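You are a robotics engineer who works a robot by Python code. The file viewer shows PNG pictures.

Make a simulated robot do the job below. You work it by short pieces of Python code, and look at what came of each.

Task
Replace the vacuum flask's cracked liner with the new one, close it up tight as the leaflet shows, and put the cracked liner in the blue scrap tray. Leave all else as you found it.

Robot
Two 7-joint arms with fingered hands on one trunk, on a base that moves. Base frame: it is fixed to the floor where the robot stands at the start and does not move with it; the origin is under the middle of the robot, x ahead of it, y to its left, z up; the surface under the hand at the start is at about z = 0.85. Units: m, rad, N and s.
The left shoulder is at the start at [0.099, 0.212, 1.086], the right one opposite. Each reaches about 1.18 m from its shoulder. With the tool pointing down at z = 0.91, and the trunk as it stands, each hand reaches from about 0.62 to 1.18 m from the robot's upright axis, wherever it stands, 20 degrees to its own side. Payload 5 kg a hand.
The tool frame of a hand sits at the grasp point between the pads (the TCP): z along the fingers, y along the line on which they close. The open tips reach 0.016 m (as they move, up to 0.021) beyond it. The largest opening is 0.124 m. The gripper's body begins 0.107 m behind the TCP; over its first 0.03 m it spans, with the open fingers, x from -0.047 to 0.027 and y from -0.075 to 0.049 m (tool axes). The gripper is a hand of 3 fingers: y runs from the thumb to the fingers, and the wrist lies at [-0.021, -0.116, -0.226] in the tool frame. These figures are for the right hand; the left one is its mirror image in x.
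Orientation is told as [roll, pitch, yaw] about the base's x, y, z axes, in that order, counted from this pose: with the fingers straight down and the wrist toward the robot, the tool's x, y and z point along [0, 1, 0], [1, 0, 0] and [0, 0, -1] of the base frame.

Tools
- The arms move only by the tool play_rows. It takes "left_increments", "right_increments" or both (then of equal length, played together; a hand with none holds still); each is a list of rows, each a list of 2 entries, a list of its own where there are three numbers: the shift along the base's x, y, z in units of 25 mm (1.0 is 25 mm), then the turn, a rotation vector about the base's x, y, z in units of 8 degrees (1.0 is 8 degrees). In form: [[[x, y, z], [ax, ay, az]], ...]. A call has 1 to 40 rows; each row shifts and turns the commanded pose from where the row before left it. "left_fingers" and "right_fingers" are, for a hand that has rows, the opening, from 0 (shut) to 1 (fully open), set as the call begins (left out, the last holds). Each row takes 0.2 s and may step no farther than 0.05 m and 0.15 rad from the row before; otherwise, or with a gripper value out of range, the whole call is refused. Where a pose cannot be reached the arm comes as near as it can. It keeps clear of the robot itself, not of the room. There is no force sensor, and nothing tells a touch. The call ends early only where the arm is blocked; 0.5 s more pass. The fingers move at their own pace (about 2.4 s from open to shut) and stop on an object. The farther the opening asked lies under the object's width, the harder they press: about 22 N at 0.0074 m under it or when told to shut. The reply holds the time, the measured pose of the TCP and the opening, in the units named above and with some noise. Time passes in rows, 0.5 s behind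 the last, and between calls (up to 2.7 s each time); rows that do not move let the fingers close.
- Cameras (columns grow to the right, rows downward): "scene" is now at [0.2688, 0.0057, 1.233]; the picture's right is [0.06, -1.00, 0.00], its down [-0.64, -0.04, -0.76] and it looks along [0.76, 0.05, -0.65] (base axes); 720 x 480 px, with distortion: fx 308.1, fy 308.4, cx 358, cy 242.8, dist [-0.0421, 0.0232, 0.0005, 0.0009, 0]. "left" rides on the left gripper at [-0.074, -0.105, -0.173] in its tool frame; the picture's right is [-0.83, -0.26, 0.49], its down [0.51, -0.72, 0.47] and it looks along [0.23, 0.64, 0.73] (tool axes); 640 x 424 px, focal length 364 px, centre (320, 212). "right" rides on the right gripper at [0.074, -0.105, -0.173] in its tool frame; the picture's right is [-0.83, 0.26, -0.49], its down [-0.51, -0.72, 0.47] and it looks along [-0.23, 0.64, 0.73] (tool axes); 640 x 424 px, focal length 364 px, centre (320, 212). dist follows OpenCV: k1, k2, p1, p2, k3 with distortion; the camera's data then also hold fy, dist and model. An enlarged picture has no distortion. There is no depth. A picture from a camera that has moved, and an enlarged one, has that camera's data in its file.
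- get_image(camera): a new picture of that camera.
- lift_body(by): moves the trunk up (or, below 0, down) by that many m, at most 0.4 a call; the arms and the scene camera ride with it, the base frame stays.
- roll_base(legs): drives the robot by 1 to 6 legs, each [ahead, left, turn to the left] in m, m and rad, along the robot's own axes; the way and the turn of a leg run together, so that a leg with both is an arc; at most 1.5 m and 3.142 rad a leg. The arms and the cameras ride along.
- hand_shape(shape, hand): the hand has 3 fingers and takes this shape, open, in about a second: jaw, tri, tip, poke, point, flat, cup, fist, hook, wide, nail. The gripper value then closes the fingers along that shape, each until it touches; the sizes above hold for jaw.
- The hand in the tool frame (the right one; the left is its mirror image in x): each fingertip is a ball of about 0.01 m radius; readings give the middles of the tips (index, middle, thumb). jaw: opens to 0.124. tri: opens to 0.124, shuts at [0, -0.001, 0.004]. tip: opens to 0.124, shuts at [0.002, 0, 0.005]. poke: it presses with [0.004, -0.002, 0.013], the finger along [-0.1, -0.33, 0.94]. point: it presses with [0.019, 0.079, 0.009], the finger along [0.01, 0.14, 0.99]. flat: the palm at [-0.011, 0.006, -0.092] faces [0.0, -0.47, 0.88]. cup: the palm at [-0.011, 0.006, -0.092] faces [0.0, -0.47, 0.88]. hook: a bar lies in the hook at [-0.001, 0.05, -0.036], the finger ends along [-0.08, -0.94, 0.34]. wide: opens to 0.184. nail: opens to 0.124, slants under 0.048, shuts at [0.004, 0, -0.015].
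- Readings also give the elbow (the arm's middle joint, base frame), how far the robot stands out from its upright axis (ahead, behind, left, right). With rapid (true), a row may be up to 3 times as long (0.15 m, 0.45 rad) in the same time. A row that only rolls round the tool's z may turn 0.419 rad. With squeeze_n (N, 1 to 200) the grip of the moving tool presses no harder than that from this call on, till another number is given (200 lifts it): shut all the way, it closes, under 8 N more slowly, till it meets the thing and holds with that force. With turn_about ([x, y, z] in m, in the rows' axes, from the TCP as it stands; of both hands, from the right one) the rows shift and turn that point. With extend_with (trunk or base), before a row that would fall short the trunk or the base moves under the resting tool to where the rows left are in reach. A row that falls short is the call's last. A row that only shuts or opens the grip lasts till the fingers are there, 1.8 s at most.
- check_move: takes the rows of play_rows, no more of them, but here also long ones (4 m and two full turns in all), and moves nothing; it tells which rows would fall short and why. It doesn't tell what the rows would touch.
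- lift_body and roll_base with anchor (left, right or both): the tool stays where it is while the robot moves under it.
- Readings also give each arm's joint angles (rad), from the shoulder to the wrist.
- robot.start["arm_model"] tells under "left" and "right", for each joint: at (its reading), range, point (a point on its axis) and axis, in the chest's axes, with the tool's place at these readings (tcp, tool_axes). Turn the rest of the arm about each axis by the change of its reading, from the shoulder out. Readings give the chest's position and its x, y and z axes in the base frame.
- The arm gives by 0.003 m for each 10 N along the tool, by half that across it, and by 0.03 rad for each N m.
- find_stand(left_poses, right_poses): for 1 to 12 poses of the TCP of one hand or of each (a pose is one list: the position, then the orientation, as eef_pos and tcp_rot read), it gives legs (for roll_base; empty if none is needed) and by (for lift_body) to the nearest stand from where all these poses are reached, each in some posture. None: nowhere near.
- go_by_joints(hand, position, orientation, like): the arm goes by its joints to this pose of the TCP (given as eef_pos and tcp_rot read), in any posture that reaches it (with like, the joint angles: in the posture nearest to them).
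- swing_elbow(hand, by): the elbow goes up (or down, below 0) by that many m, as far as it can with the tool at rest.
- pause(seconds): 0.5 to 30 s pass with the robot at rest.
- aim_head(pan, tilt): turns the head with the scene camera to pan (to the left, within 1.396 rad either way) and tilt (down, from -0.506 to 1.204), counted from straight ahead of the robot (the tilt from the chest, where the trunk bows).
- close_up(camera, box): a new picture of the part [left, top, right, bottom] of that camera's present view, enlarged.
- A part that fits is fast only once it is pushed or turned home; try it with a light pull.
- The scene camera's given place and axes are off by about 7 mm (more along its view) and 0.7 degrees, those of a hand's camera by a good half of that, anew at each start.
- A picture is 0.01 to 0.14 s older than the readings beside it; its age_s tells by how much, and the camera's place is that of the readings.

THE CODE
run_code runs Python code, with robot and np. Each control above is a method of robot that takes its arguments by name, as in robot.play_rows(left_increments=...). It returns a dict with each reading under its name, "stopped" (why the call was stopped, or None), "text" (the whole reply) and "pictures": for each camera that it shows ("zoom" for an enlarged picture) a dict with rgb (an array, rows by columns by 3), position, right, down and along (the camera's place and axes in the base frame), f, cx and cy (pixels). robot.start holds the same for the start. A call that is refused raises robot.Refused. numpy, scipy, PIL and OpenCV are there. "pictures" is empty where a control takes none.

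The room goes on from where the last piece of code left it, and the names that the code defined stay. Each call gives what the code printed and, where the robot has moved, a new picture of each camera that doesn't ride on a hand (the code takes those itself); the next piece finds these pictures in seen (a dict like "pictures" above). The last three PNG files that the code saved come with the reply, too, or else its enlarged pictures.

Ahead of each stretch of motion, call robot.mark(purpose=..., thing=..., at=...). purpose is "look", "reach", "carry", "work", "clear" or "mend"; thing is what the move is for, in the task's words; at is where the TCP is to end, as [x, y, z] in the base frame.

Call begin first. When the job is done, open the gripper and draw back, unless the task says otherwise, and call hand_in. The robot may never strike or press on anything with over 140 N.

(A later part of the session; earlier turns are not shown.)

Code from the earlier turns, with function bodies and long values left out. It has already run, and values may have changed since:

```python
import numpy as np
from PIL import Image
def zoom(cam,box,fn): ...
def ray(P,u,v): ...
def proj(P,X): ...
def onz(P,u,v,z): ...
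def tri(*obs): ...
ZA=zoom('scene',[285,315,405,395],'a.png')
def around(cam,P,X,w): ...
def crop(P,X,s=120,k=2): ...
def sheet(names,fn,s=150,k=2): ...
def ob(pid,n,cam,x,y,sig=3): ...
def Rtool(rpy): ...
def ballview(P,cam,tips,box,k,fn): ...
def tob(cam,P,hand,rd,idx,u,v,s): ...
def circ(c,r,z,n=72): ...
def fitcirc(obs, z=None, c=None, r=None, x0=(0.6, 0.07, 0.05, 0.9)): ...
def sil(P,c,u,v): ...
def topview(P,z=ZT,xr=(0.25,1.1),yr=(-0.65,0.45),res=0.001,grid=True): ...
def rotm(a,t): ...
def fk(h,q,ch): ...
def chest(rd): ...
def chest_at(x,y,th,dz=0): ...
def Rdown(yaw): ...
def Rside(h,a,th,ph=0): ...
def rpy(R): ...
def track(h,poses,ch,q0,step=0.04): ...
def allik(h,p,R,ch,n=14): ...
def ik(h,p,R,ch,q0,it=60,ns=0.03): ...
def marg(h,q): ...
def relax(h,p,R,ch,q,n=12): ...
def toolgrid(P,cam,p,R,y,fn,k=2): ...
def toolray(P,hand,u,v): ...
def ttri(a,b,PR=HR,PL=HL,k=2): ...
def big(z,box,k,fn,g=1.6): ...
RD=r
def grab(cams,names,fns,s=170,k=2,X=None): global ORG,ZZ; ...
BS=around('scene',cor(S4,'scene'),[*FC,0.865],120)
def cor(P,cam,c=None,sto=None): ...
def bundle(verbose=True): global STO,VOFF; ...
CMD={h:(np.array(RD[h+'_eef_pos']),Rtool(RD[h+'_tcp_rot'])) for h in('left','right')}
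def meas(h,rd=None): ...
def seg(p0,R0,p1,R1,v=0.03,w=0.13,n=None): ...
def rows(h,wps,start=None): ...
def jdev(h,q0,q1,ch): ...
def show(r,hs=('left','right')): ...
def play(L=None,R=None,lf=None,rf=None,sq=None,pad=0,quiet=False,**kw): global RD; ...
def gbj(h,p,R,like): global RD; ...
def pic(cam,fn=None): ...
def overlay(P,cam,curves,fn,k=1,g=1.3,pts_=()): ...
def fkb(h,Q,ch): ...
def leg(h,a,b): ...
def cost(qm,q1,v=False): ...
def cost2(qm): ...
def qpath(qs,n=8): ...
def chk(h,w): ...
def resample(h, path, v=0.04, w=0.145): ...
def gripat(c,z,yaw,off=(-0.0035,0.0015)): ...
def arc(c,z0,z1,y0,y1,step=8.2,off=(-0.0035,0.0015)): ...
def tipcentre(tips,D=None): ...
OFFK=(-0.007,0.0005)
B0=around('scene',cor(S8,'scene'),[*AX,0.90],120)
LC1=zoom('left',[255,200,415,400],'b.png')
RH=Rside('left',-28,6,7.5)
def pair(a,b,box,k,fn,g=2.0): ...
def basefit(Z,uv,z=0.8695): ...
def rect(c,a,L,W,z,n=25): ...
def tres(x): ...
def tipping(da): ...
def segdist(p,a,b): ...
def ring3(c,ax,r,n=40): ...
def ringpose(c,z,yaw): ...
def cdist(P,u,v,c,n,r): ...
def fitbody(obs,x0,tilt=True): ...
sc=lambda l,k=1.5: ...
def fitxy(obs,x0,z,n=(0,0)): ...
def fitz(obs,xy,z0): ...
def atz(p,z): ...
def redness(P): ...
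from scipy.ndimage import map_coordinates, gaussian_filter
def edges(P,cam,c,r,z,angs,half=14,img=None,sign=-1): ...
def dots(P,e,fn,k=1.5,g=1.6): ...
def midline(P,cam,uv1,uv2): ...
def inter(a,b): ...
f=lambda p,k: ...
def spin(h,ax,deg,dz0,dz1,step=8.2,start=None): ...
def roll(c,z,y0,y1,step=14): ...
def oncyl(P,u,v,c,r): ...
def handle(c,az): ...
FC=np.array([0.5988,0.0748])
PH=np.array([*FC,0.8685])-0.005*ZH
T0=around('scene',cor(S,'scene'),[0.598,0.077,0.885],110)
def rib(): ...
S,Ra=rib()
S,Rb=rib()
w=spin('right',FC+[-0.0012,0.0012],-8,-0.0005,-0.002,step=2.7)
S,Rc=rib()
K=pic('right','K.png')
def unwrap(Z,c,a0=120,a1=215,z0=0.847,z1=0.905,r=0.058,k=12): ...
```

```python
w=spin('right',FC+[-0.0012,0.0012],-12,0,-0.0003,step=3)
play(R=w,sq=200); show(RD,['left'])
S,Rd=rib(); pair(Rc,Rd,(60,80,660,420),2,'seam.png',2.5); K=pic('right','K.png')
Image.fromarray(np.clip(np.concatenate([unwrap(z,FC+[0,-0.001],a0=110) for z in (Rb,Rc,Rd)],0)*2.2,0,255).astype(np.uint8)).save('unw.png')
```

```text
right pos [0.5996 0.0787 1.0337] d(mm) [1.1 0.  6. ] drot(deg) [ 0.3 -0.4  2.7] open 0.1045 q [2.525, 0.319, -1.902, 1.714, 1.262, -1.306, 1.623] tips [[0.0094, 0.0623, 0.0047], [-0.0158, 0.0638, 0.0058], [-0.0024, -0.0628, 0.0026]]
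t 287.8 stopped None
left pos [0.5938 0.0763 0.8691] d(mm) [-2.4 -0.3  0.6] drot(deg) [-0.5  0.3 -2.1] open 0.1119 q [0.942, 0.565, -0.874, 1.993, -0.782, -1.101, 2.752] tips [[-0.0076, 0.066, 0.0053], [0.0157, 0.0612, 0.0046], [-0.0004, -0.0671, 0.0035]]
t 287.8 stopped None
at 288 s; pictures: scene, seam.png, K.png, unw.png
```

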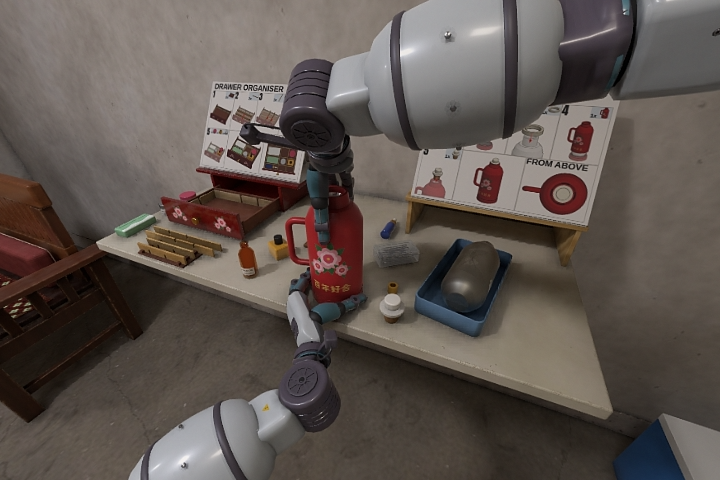

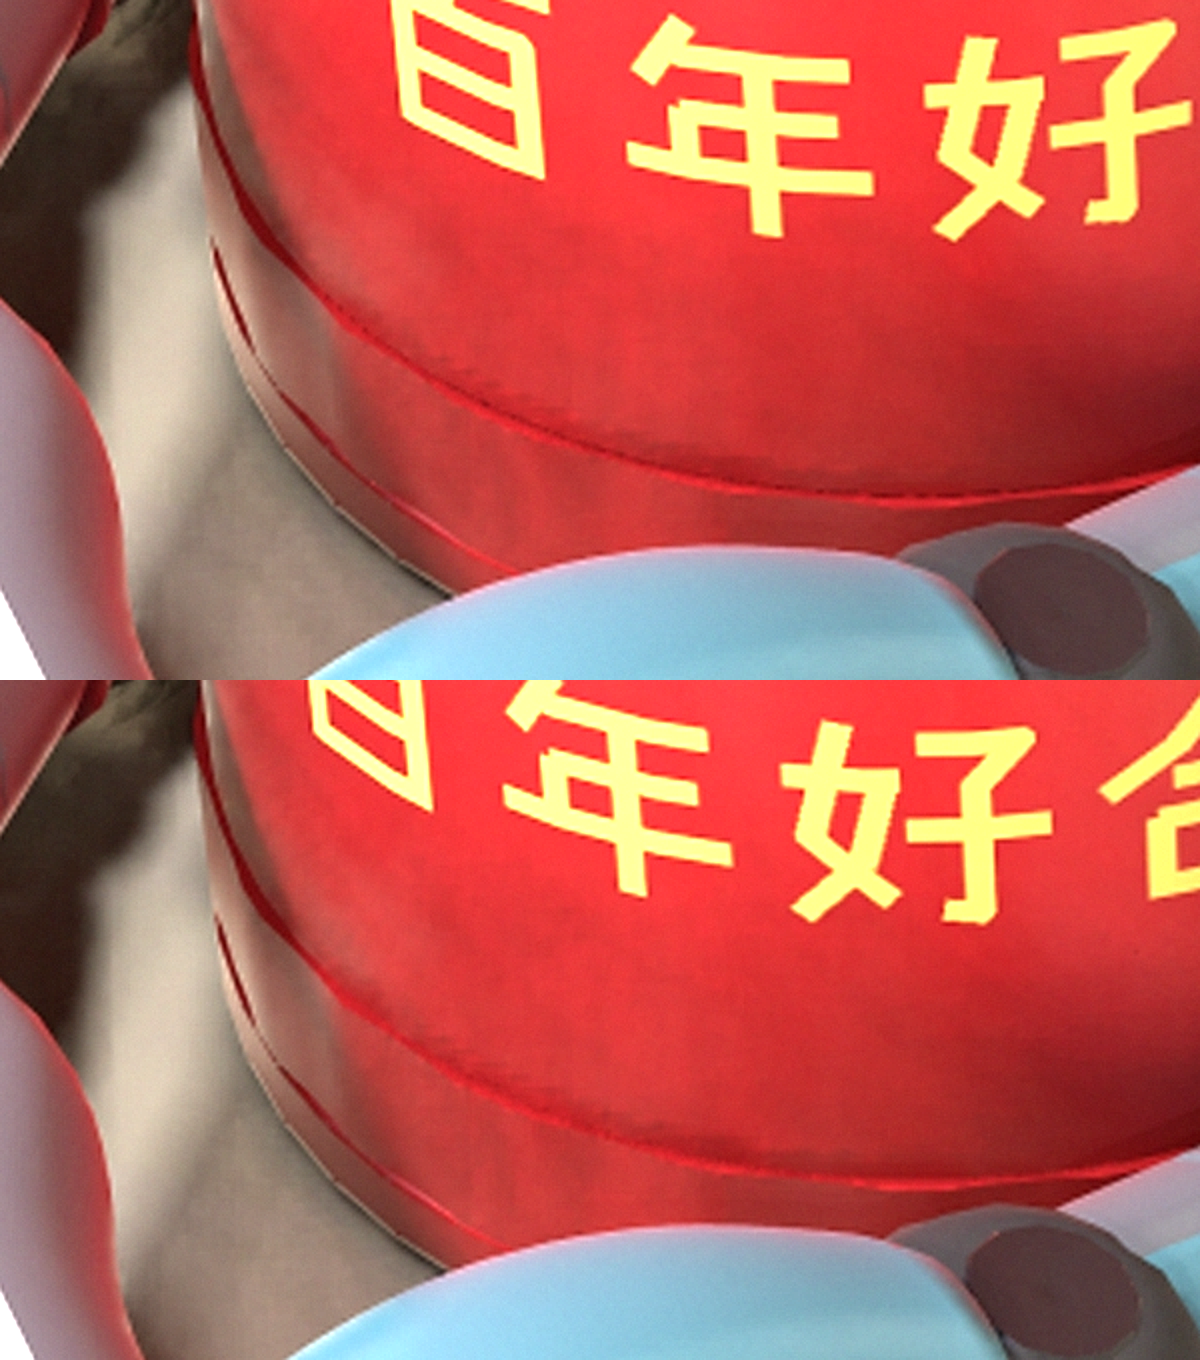

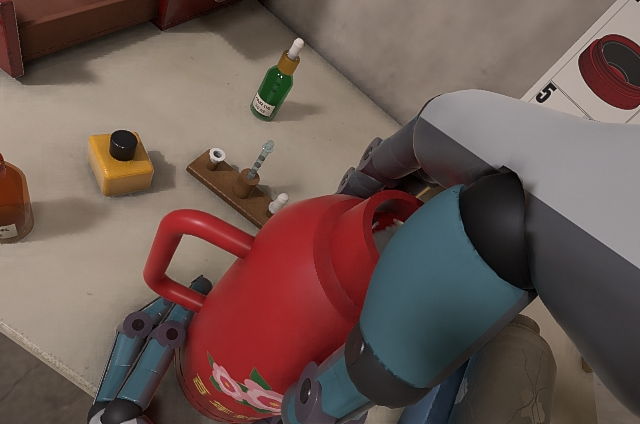

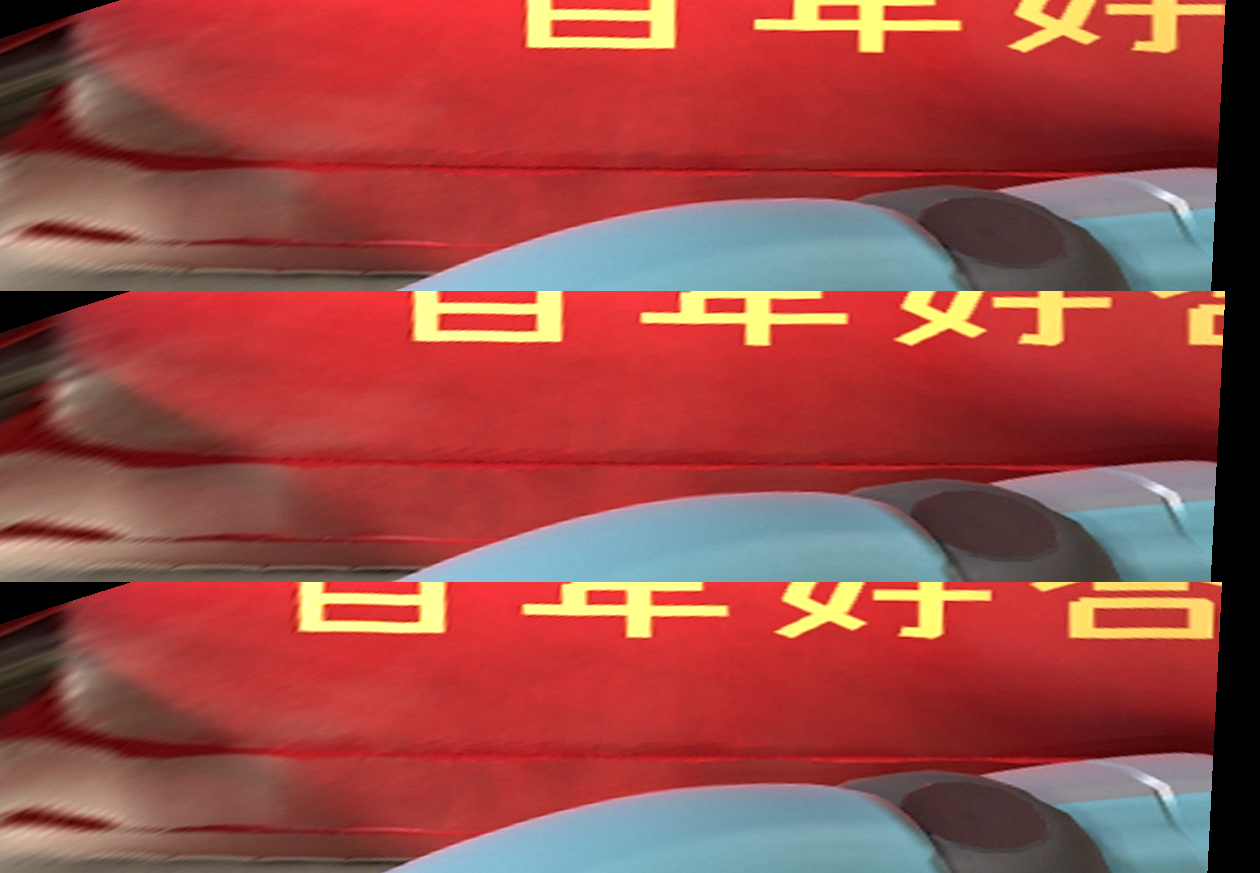

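```python
L_=[]
for k,v in list(globals().items()):
    if isinstance(v,dict) and 'rgb' in v and 'position' in v:
        uv=proj(v,np.array([[0.55,0.08,0.8695]]))[0]; H,W=v['rgb'].shape[:2]
        d=np.linalg.norm(np.array(v['position'])-[0.55,0.08,0.8695])
        if 0<uv[0]<W and 0<uv[1]<H: L_.append((k,np.round(v['position'],3).tolist(),round(v['f']/d/1000,2)))
print(L_)
import glob; print(sorted(glob.glob('*.png'))[:400])
```

```text
[('S0', [0.269, 0.006, 1.233], np.float64(0.66)), ('ZR', [0.484, -0.049, 1.454], np.float64(0.8)), ('S2', [0.274, 0.012, 1.247], np.float64(0.65)), ('ZA', [0.274, 0.012, 1.247], np.float64(3.86)), ('ZC', [0.274, 0.012, 1.247], np.float64(1.41)), ('A', [0.281, 0.018, 1.237], np.float64(3.97)), ('Cc', [0.281, 0.018, 1.237], np.float64(1.45)), ('ZLc', [0.489, 0.22, 1.478], np.float64(0.77)), ('ZRc', [0.485, -0.046, 1.451], np.float64(0.81)), ('S2c', [0.281, 0.018, 1.237], np.float64(0.67)), ('S0c', [0.274, 0.012, 1.222], np.float64(0.68)), ('S4', [0.061, 0.002, 1.342], np.float64(0.45)), ('L1', [0.306, 0.22, 1.573], np.float64(0.48)), ('R1', [0.295, -0.048, 1.554], np.float64(0.49)), ('BS', [0.061, 0.002, 1.342], np.float64(2.69)), ('BL', [0.306, 0.22, 1.573], np.float64(2.87)), ('BR', [0.295, -0.048, 1.554], np.float64(2.93)), ('BSc', [0.067, 0.006, 1.328], np.float64(2.75)), ('BLc', [0.3, 0.221, 1.575], np.float64(2.85)), ('BRc', [0.295, -0.045, 1.547], np.float64(2.96)), ('L2', [0.3, 0.112, 0.976], np.float64(1.33)), ('Z2', [0.389, 0.061, 0.955], np.float64(2.6)), ('Z2c', [0.295, 0.107, 0.975], np.float64(3.29)), ('L3', [0.389, 0.061, 0.955], np.float64(1.99)), ('R2', [0.687, 0.168, 1.323], np.float64(0.75)), ('S5', [0.061, 0.002, 1.343], np.float64(0.45)), ('S6', [0.061, 0.002, 1.343], np.float64(0.45)), ('V2', [0.061, 0.002, 1.342],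 np.float64(2.69)), ('R3', [0.625, -0.053, 1.29], np.float64(0.81)), ('K', [0.507, 0.166, 1.206], np.float64(1.04)), ('V4', [0.062, 0.002, 1.339], np.float64(2.7)), ('V6', [0.062, 0.002, 1.339], np.float64(2.7)), ('S7', [0.062, 0.002, 1.343], np.float64(0.45)), ('L4', [0.389, 0.061, 0.954], np.float64(1.99)), ('S8', [0.06, 0.002, 1.346], np.float64(0.45)), ('B0', [0.06, 0.002, 1.346], np.float64(2.68)), ('LA', [0.393, 0.06, 0.954], np.float64(3.14)), ('B1', [0.06, 0.002, 1.351], np.float64(2.66)), ('LB', [0.389, 0.061, 0.955], np.float64(3.06)), ('B2', [0.06, 0.002, 1.351], np.float64(4.44)), ('LC1', [0.389, 0.061, 0.955], np.float64(4.2)), ('B2c', [0.067, 0.007, 1.327], np.float64(2.75)), ('B3', [0.06, 0.002, 1.348], np.float64(4.46)), ('B4', [0.062, 0.003, 1.341], np.float64(4.49)), ('B5', [0.06, 0.003, 1.343], np.float64(4.48)), ('B6', [0.062, 0.002, 1.341], np.float64(1.46)), ('R4', [0.688, 0.165, 1.262], np.float64(0.86)), ('B7', [0.06, 0.002, 1.345], np.float64(2.68)), ('B8', [0.06, 0.002, 1.344], np.float64(2.68)), ('B9', [0.06, 0.002, 1.344], np.float64(2.68)), ('L5', [0.389, 0.051, 0.945], np.float64(2.02)), ('B10', [0.06, 0.003, 1.342], np.float64(2.69)), ('R5', [0.698, 0.164, 1.261], np.float64(0.85)), ('B11', [0.06, 0.002, 1.346], np.float64(2.68)), ('B12', [0.061, 0.002, 1.342], np.float64(2.69)), ('B13', [0.061, 0.002, 1.343], np.float64(2.69)), ('B14', [0.062, 0.003, 1.342], np.float64(2.69)), ('B15', [0.061, 0.002, 1.343], np.float64(2.69)), ('B16', [0.06, 0.003, 1.342], np.float64(2.69)), ('B17', [0.061, 0.003, 1.343], np.float64(2.69)), ('B18', [0.06, 0.002, 1.343], np.float64(2.68)), ('B19', [0.06, 0.002, 1.342], np.float64(2.69)), ('B20', [0.061, 0.002, 1.34], np.float64(2.69)), ('B21', [0.062, 0.002, 1.34], np.float64(2.7)), ('B22', [0.06, 0.002, 1.343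], np.float64(2.68)), ('B23', [0.06, 0.002, 1.343], np.float64(2.68)), ('B24', [0.061, 0.002, 1.339], np.float64(2.7)), ('B25', [0.062, 0.002, 1.339], np.float64(2.7)), ('B26', [0.062, 0.003, 1.342], np.float64(2.69)), ('L6', [0.393, 0.057, 0.946], np.float64(2.06)), ('S4c', [0.068, 0.007, 1.328], np.float64(0.46)), ('S9', [0.061, 0.002, 1.343], np.float64(0.45)), ('T0', [0.062, 0.002, 1.341], np.float64(2.94)), ('S10', [0.062, 0.002, 1.342], np.float64(0.45)), ('R4c', [0.691, 0.164, 1.255], np.float64(0.87)), ('R1c', [0.296, -0.044, 1.547], np.float64(0.5)), ('R6', [0.473, 0.055, 1.285], np.float64(0.86)), ('L7', [0.391, 0.085, 1.038], np.float64(1.57)), ('S11', [0.061, 0.002, 1.343], np.float64(0.45)), ('L8', [0.39, 0.083, 1.039], np.float64(1.56)), ('S12', [0.062, 0.002, 1.342], np.float64(0.45)), ('L10', [0.623, -0.351, 1.114], np.float64(0.73)), ('S13', [0.062, 0.002, 1.341], np.float64(0.45)), ('VB', [0.062, 0.002, 1.341], np.float64(2.69)), ('Rb', [0.061, 0.002, 1.341], np.float64(6.73)), ('S14', [0.061, 0.003, 1.343], np.float64(0.45)), ('Vl', [0.061, 0.003, 1.343], np.float64(1.4)), ('L12', [0.474, 0.05, 1.299], np.float64(0.83)), ('S15', [0.059, 0.003, 1.349], np.float64(0.45)), ('L13', [0.308, 0.119, 1.039], np.float64(1.22)), ('R8', [0.469, 0.05, 1.279], np.float64(0.87)), ('R9', [0.383, -0.449, 1.277], np.float64(0.53)), ('S16', [0.061, 0.003, 1.346], np.float64(0.45)), ('S', [0.06, 0.002, 1.34], np.float64(0.45)), ('Lc', [0.393, 0.055, 0.948], np.float64(2.06)), ('Kg0', [0.384, -0.452, 1.241], np.float64(0.54)), ('Kb', [0.686, -0.016, 1.283], np.float64(2.58)), ('Kg2', [0.69, -0.018, 1.296], np.float64(1.43)), ('Ba', [0.062, 0.003, 1.341], np.float64(2.69)), ('Bb', [0.059, 0.002, 1.346], np.float64(2.67)), ('Bc', [0.061, 0.002, 1.342], np.float64(2.69)), ('Bd',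 [0.061, 0.002, 1.345], np.float64(2.68)), ('Be', [0.06, 0.002, 1.346], np.float64(2.67)), ('Q', [0.067, 0.006, 1.328], np.float64(2.75)), ('Bf', [0.061, 0.002, 1.341], np.float64(2.7)), ('Bg', [0.061, 0.002, 1.341], np.float64(2.69)), ('Bh', [0.061, 0.003, 1.341], np.float64(2.69)), ('Bi', [0.06, 0.003, 1.343], np.float64(2.69)), ('K0', [0.475, 0.112, 1.209], np.float64(1.04)), ('Ra', [0.062, 0.002, 1.341], np.float64(6.74)), ('Rc', [0.06, 0.002, 1.34], np.float64(6.73)), ('Rd', [0.06, 0.002, 1.34], np.float64(6.74))]
['B.png', 'B2.png', 'B3.png', 'K.png', 'Kb.png', 'Kz.png', 'L.png', 'Lz.png', 'S.png', 'V.png', 'Vz.png', 'a.png', 'b.png', 'c.png', 'd.png', 'h.png', 'l.png', 'leaf.png', 'o1.png', 'o2.png', 'r.png', 'seam.png', 'unw.png']
at 288 s; pictures: none, as the robot has not moved
```

```python
Lc=pic('left'); Ln=around('left',cor(Lc,'left'),[0.548,0.085,0.875],110)
def side(ims,fn,g=2.2,k=1.0):
    a=[np.array(Image.fromarray(z['rgb']).resize((int(z['rgb'].shape[1]*k),int(z['rgb'].shape[0]*k)),Image.BICUBIC)) for z in ims]; W=max(x.shape[1] for x in a)
    a=[np.pad(x,((0,0),(0,W-x.shape[1]),(0,0))) for x in a]
    Image.fromarray(np.clip(np.concatenate(a,0)*float(g),0,255).astype(np.uint8)).save(fn)
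side([LC1,Ln],'a.png',2.5,1.5)
Sn=around('scene',cor(S,'scene'),[0.598,0.077,0.87],80)
side([ZA,Sn],'b.png',2.2,1.4)
side([BS,B0],'c.png',2.2,1.4)
```

```text
at 288 s; pictures: a.png, b.png, c.png
```

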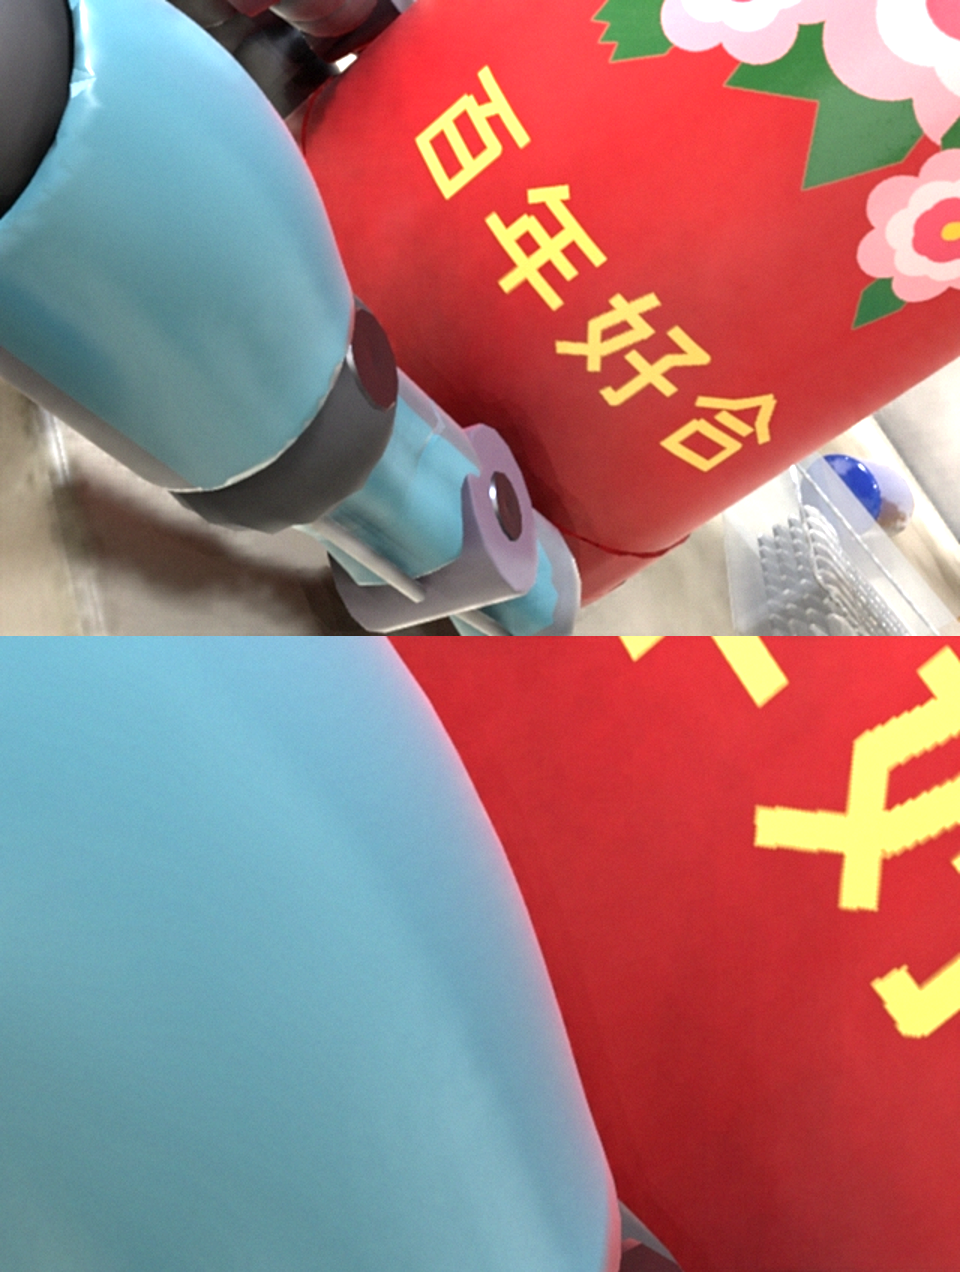

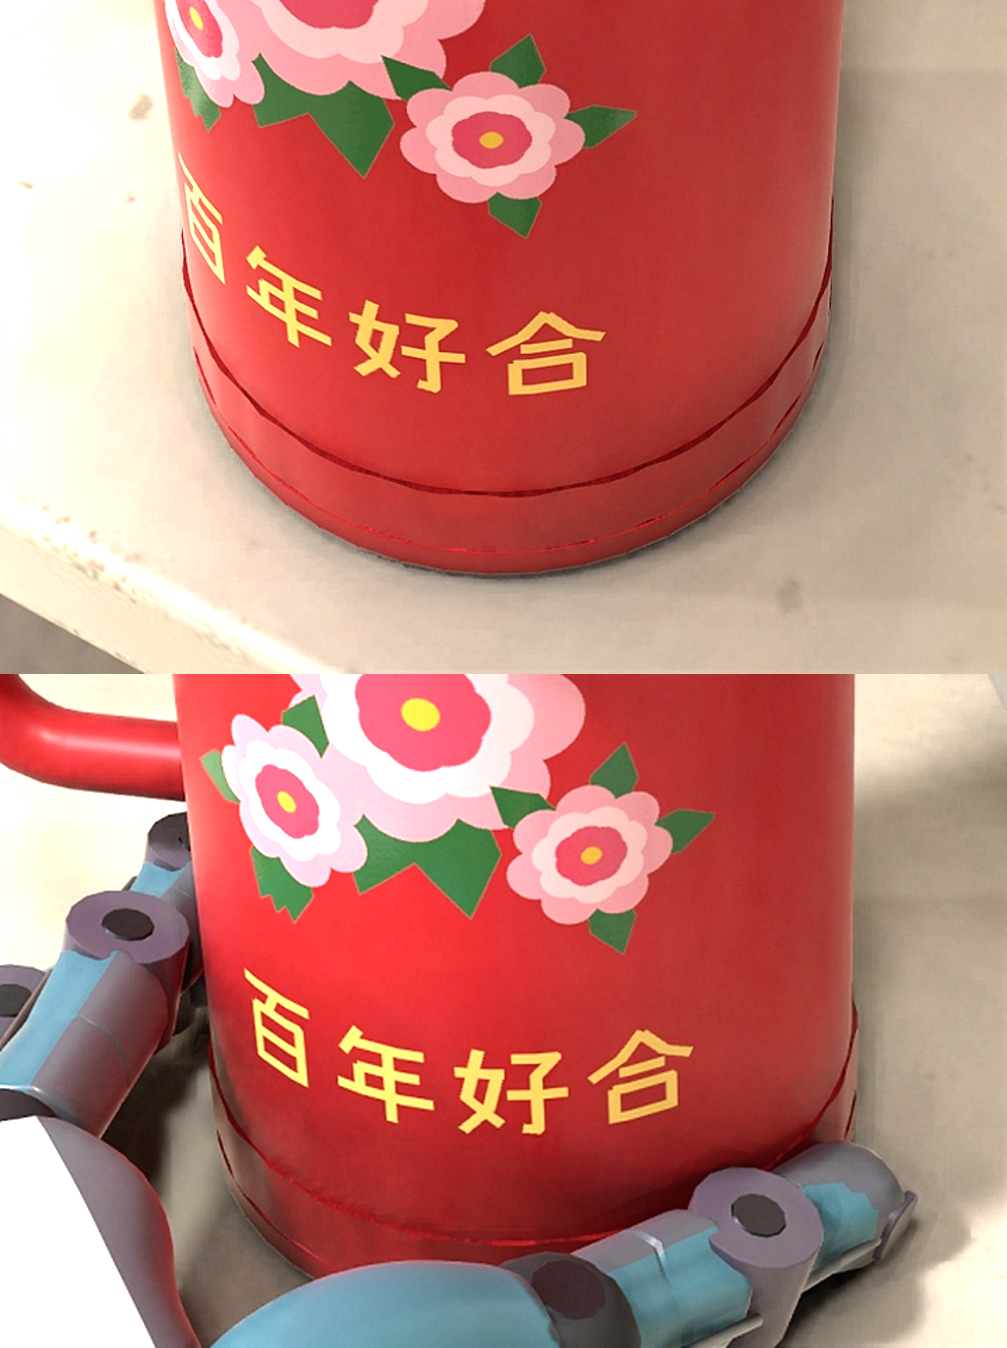

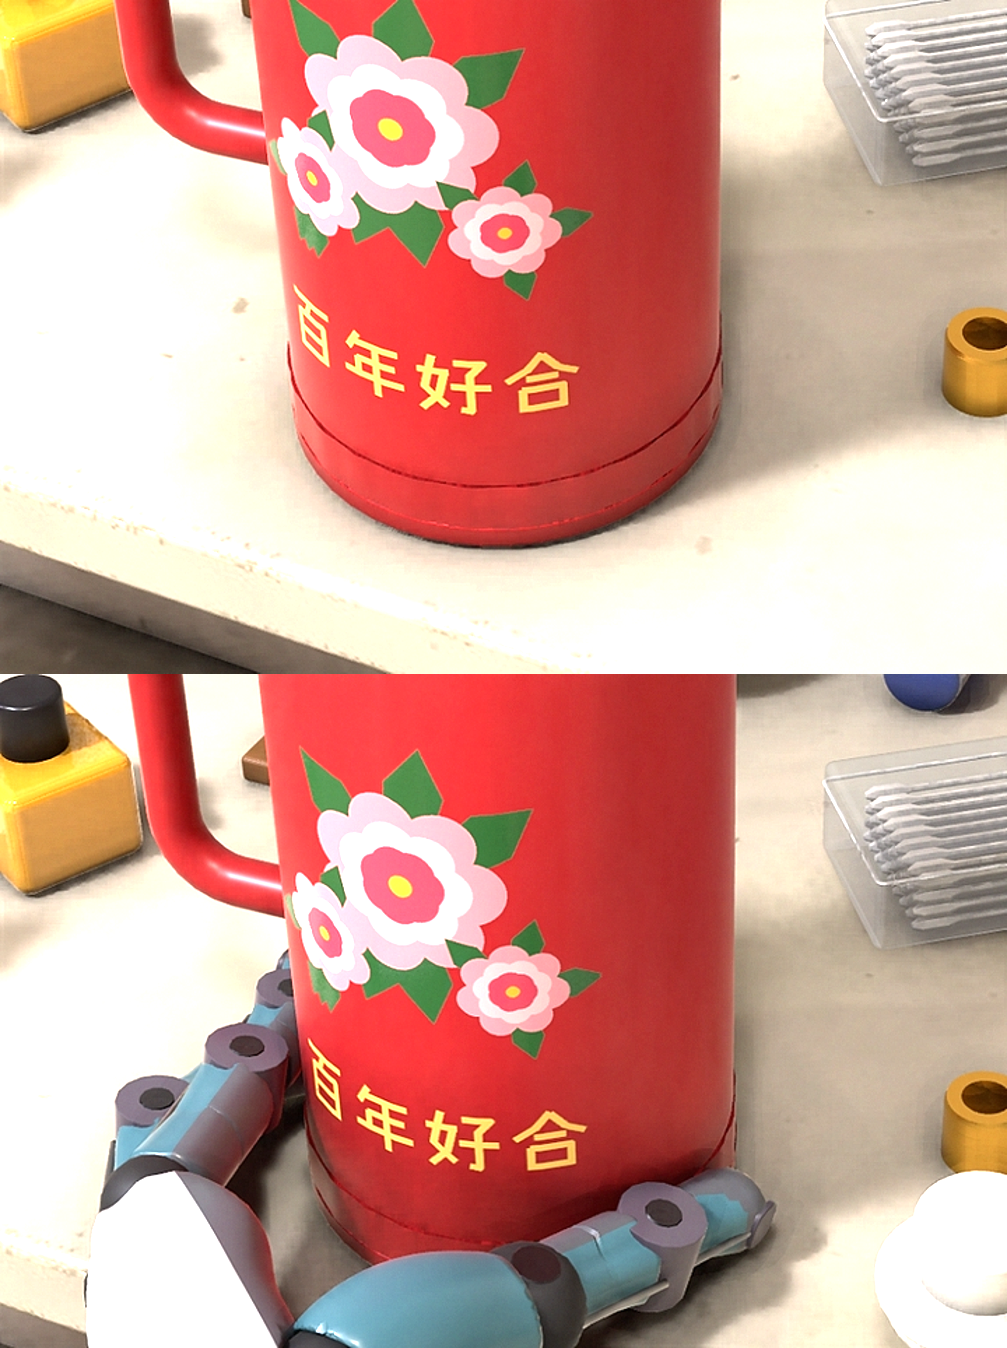

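```python
fo=basefit(ZA,f([(184,290),(215,365),(270,422),(350,470),(430,491),(520,497),(610,481),(690,447),(770,385),(820,310)],1.4))
print(fo)
Sn2=around('scene',cor(S,'scene'),[0.598,0.077,0.868],70)
fn_=fitcirc([(cor(Rd,'scene'),np.array([(205,760-680),(262,905-680),(350,1008-680),(520,1110-680),(700,1165-680),(920,1190-680),(1100,1168-680)])/2+[60,80])],z=0.8695,r=0.0583); print(fn_)
Lr=around('left',cor(Lc,'left'),[0.57,0.027,0.872],110)
u0=unwrap(ZA,fo[0],a0=100,a1=270,k=7); u1=unwrap(Sn2,fn_[0],a0=111,a1=281,k=7); u2=unwrap(Rd,fn_[0],a0=111,a1=281,k=7)
Image.fromarray(np.clip(np.concatenate([u0,u1,u2],0)*2.3,0,255).astype(np.uint8)).save('unw.png')
```

```text
(array([0.5914, 0.0785]), 0.0583, 0.8695, np.float64(0.000373821077808853))
(array([0.5989, 0.0729]), 0.0583, 0.8695, np.float64(0.0005759746022221471))
at 288 s; pictures: unw.png
```

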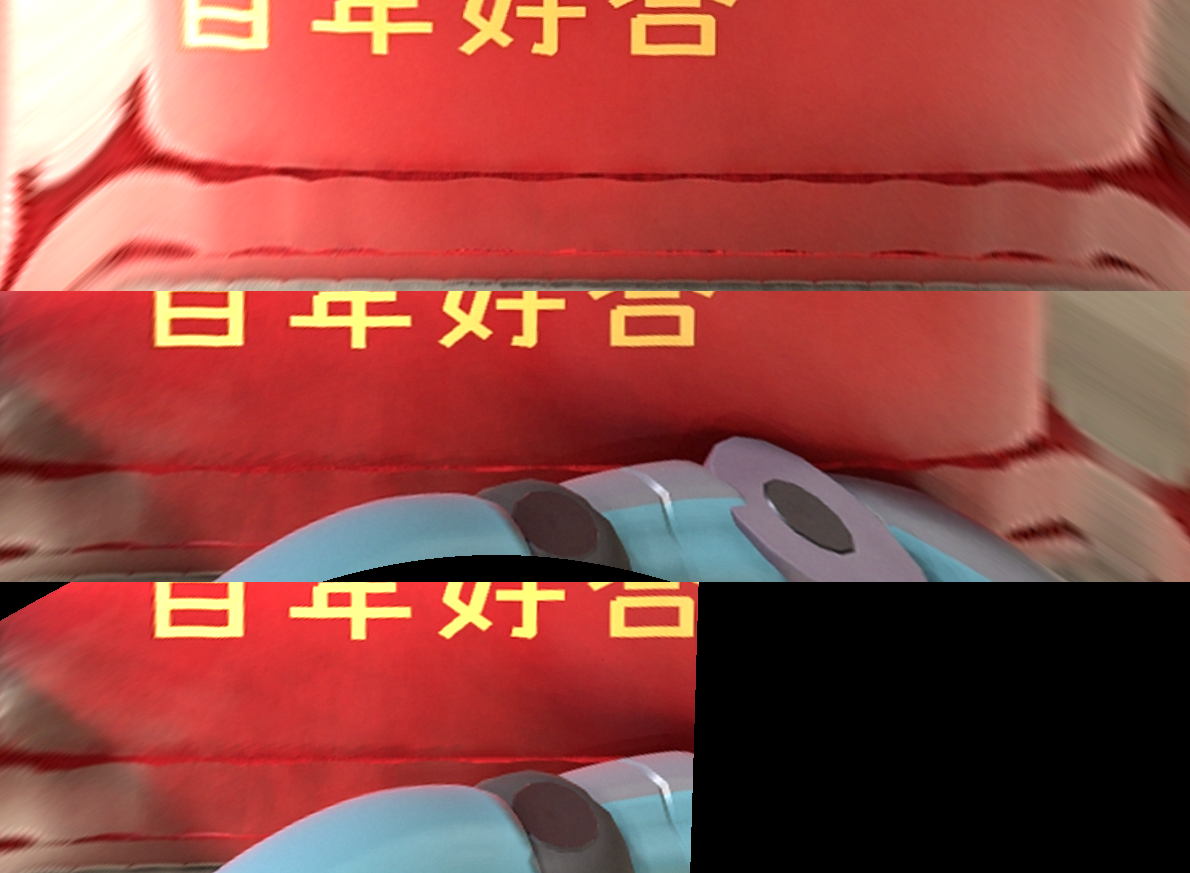

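```python
w=spin('right',FC+[-0.0012,0.0005],-6,0,0,step=2)
play(R=w,sq=200); show(RD,['left'])
S,Re=rib(); pair(Rd,Re,(60,80,660,420),2,'seam.png',2.5); K=pic('right','K.png')
Image.fromarray(np.clip(np.concatenate([unwrap(z,FC+[0,-0.0015],a0=110) for z in (Rc,Rd,Re)],0)*2.2,0,255).astype(np.uint8)).save('unw.png')
```

```text
right pos [0.5981 0.0766 1.0318] d(mm) [-0.7 -1.9  4.1] drot(deg) [ 0.2 -0.3  2.9] open 0.1045 q [2.531, 0.293, -1.916, 1.698, 1.279, -1.353, 1.709] tips [[0.0095, 0.0621, 0.0046], [-0.0169, 0.0625, 0.0037], [-0.0017, -0.0625, 0.003]]
t 288.9 stopped None
left pos [0.5935 0.0764 0.8692] d(mm) [-2.7 -0.2  0.7] drot(deg) [-0.6  0.3 -2.7] open 0.112 q [0.941, 0.571, -0.874, 1.991, -0.778, -1.093, 2.758] tips [[-0.0076, 0.066, 0.0053], [0.0157, 0.0612, 0.0046], [0.0009, -0.0659, 0.0042]]
t 288.9 stopped None
at 289 s; pictures: scene, seam.png, K.png, unw.png
```

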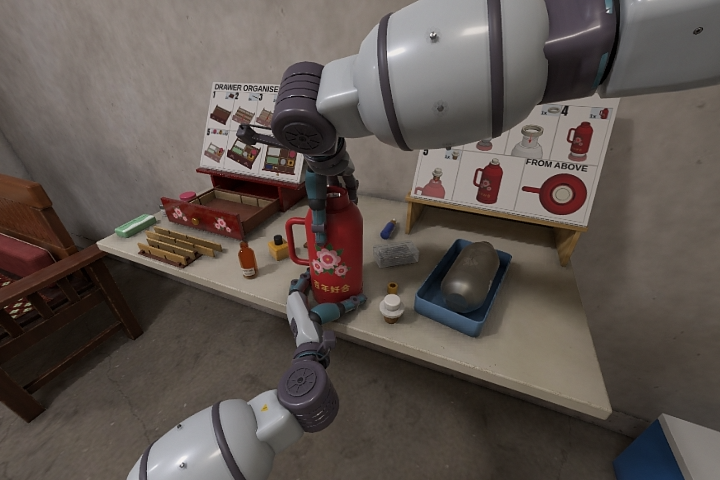

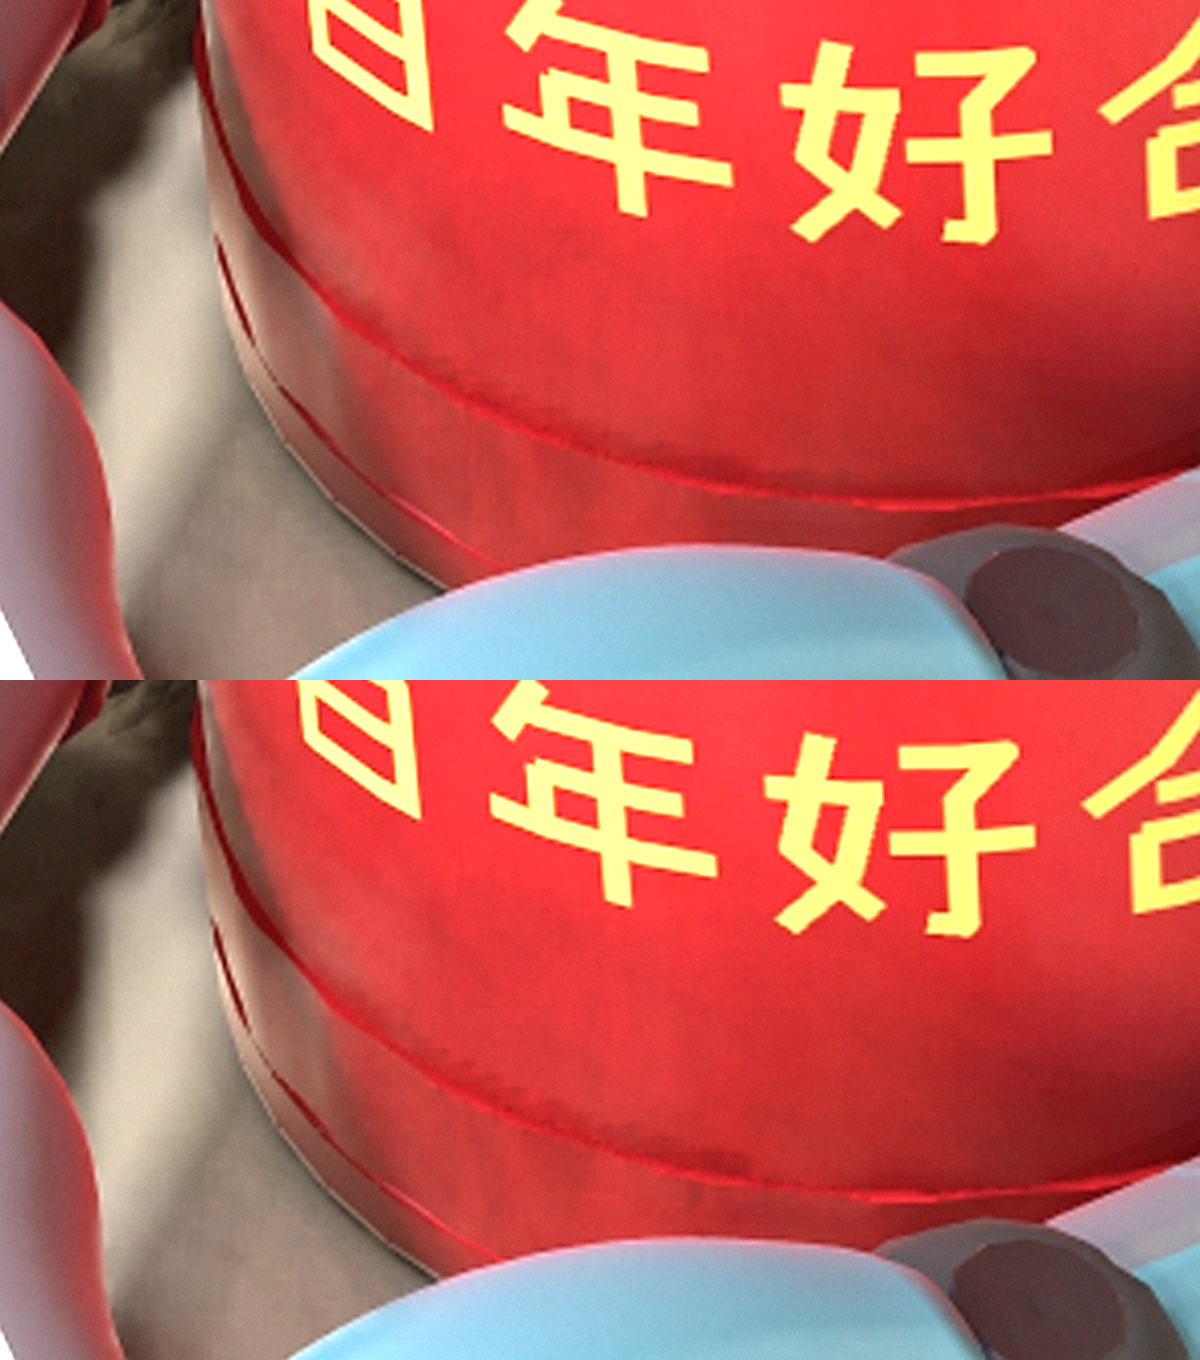

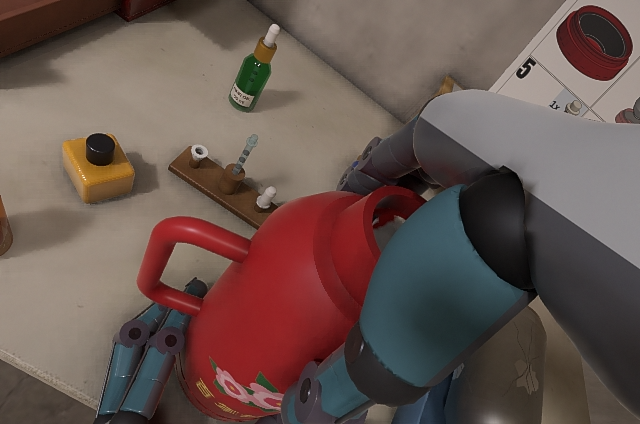

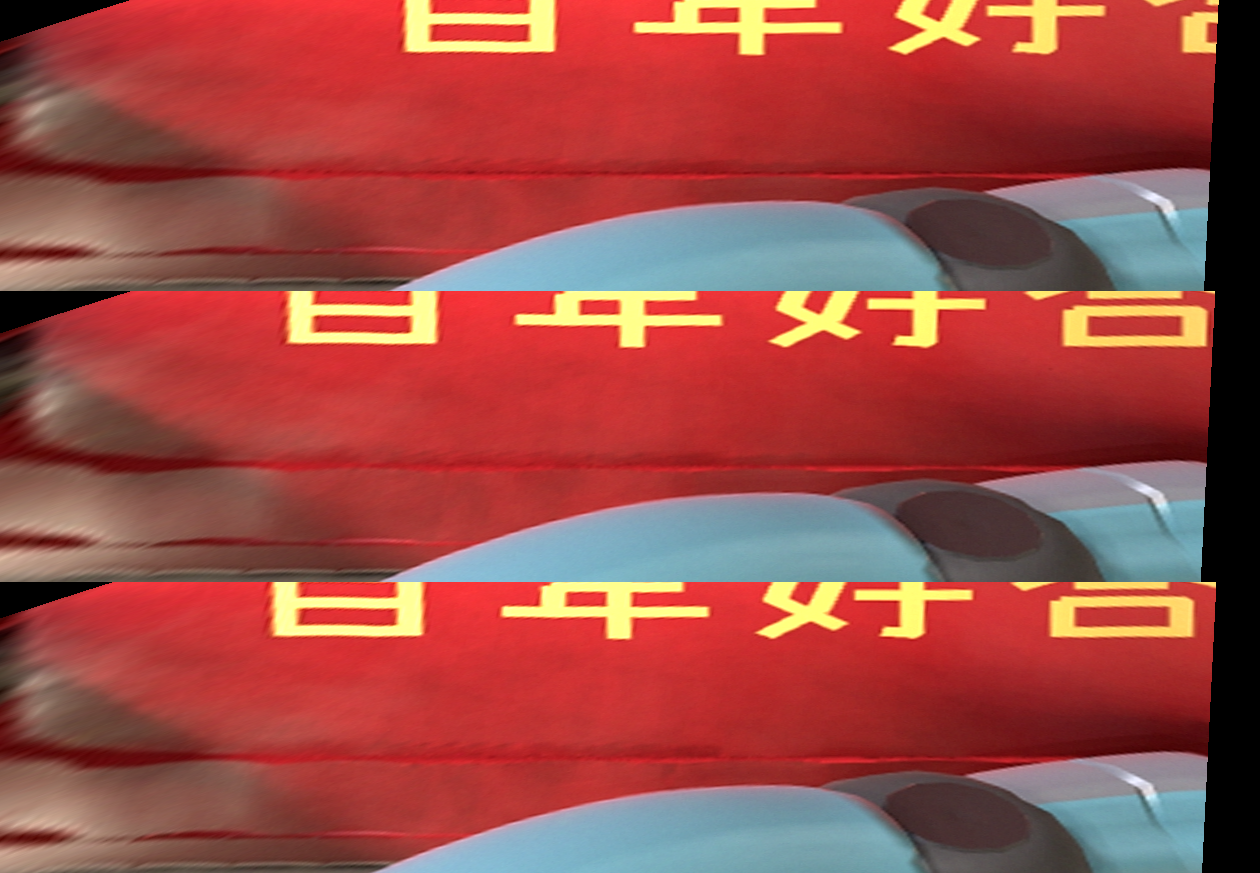

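```python
ST=np.array([0.515,-0.0425])
Zs=around('scene',cor(S,'scene'),[*ST,0.885],60)
overlay(Zs,'scene',[circ(ST,0.016,0.904),circ(ST,0.025,0.884)],'a.png',1.5,1.3)
p0,R0=CMD['right']; print(p0,np.degrees(np.arctan2(R0[1,1],R0[0,1])),OFFK)
w=[(p0+[0,0,0.007],Rdown(-16),dict(n=3)),(atz(p0,1.075),Rdown(-16),dict(n=2)),(np.array([0.593,0.070,1.125]),Rdown(-10),dict(n=2)),(np.array([0.55,0.005,1.135]),Rdown(12),dict(n=3)),(np.array([0.508,-0.055,1.08]),Rdown(36),dict(n=3)),(np.array([0.505,-0.048,1.0]),Rdown(54),dict(n=3)),(*gripat(ST,0.945,60,OFFK),dict(n=3))]
print(len(rows('right',w)),chk('right',w))
```

```text
[0.5988 0.0785 1.0277] -18.000000000000004 (-0.007, 0.0005)
19 every row is in reach
at 289 s; pictures: scene, a.png
```

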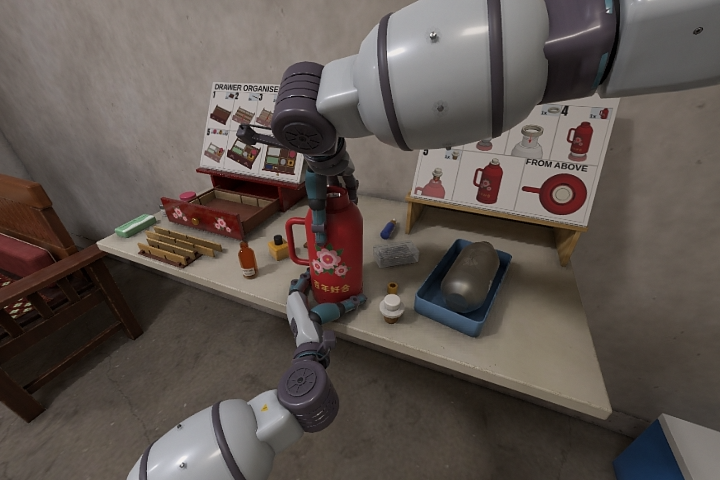

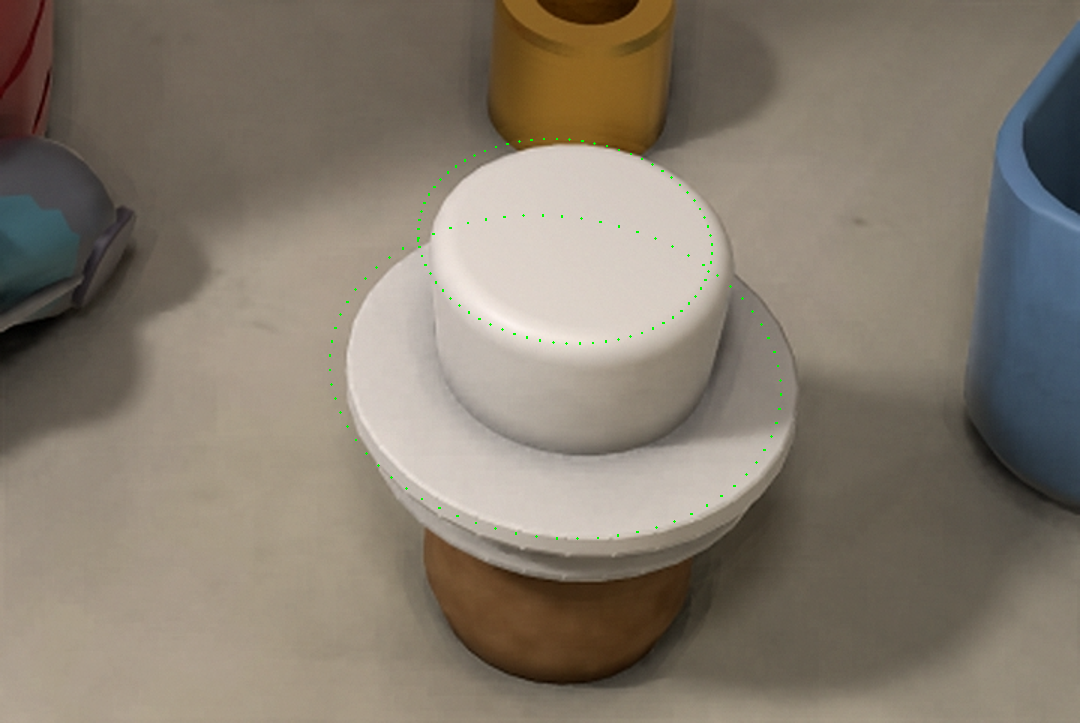

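```python
ST=np.array([0.5147,-0.0440]); OFFK2=(-0.0055,0.0)
robot.mark(purpose='clear',thing='shell of the vacuum flask',at=[0.593,0.070,1.125])
play(R=w[:3],rf=1.0,sq=200,quiet=True)
robot.mark(purpose='reach',thing='stopper',at=[*gripat(ST,0.904,60,OFFK2)[0]])
play(R=w[3:6]+[(*gripat(ST,0.94,60,OFFK2),dict(n=3))],rf=0.42,sq=200); show(RD,['left'])
K=pic('right','K.png'); S=pic('scene')
Kz=around('right',cor(K,'right'),[*ST,0.9],200)
overlay(Kz,'right',[circ(ST,0.016,0.904),circ(ST,0.025,0.884)],'Kz.png',1.5,1.3)
V=around('scene',cor(S,'scene'),[0.57,0.03,0.98],230); big(V,(0,0,720,480),1.5,'V.png',1.5)
```

```text
right pos [ 0.5098 -0.0429  0.9378] d(mm) [-0.1 -1.7 -2.2] drot(deg) [-0.   0.2 -0. ] open 0.052 q [2.3, 0.798, -1.827, 1.941, 1.583, -0.764, 0.103] tips [[0.0083, 0.0349, 0.0042], [-0.0163, 0.0359, 0.005], [0.0001, -0.0373, 0.0027]]
t 293.9 stopped None
left pos [0.5957 0.0766 0.8681] d(mm) [-0.5 -0.  -0.4] drot(deg) [-0.4  0.1  0.1] open 0.1143 q [0.944, 0.546, -0.881, 1.984, -0.806, -1.143, 2.754] tips [[-0.0087, 0.0665, 0.0052], [0.0163, 0.0632, 0.0066], [-0.0016, -0.0679, 0.0032]]
t 293.9 stopped None
at 294 s; pictures: scene, K.png, Kz.png, V.png
```

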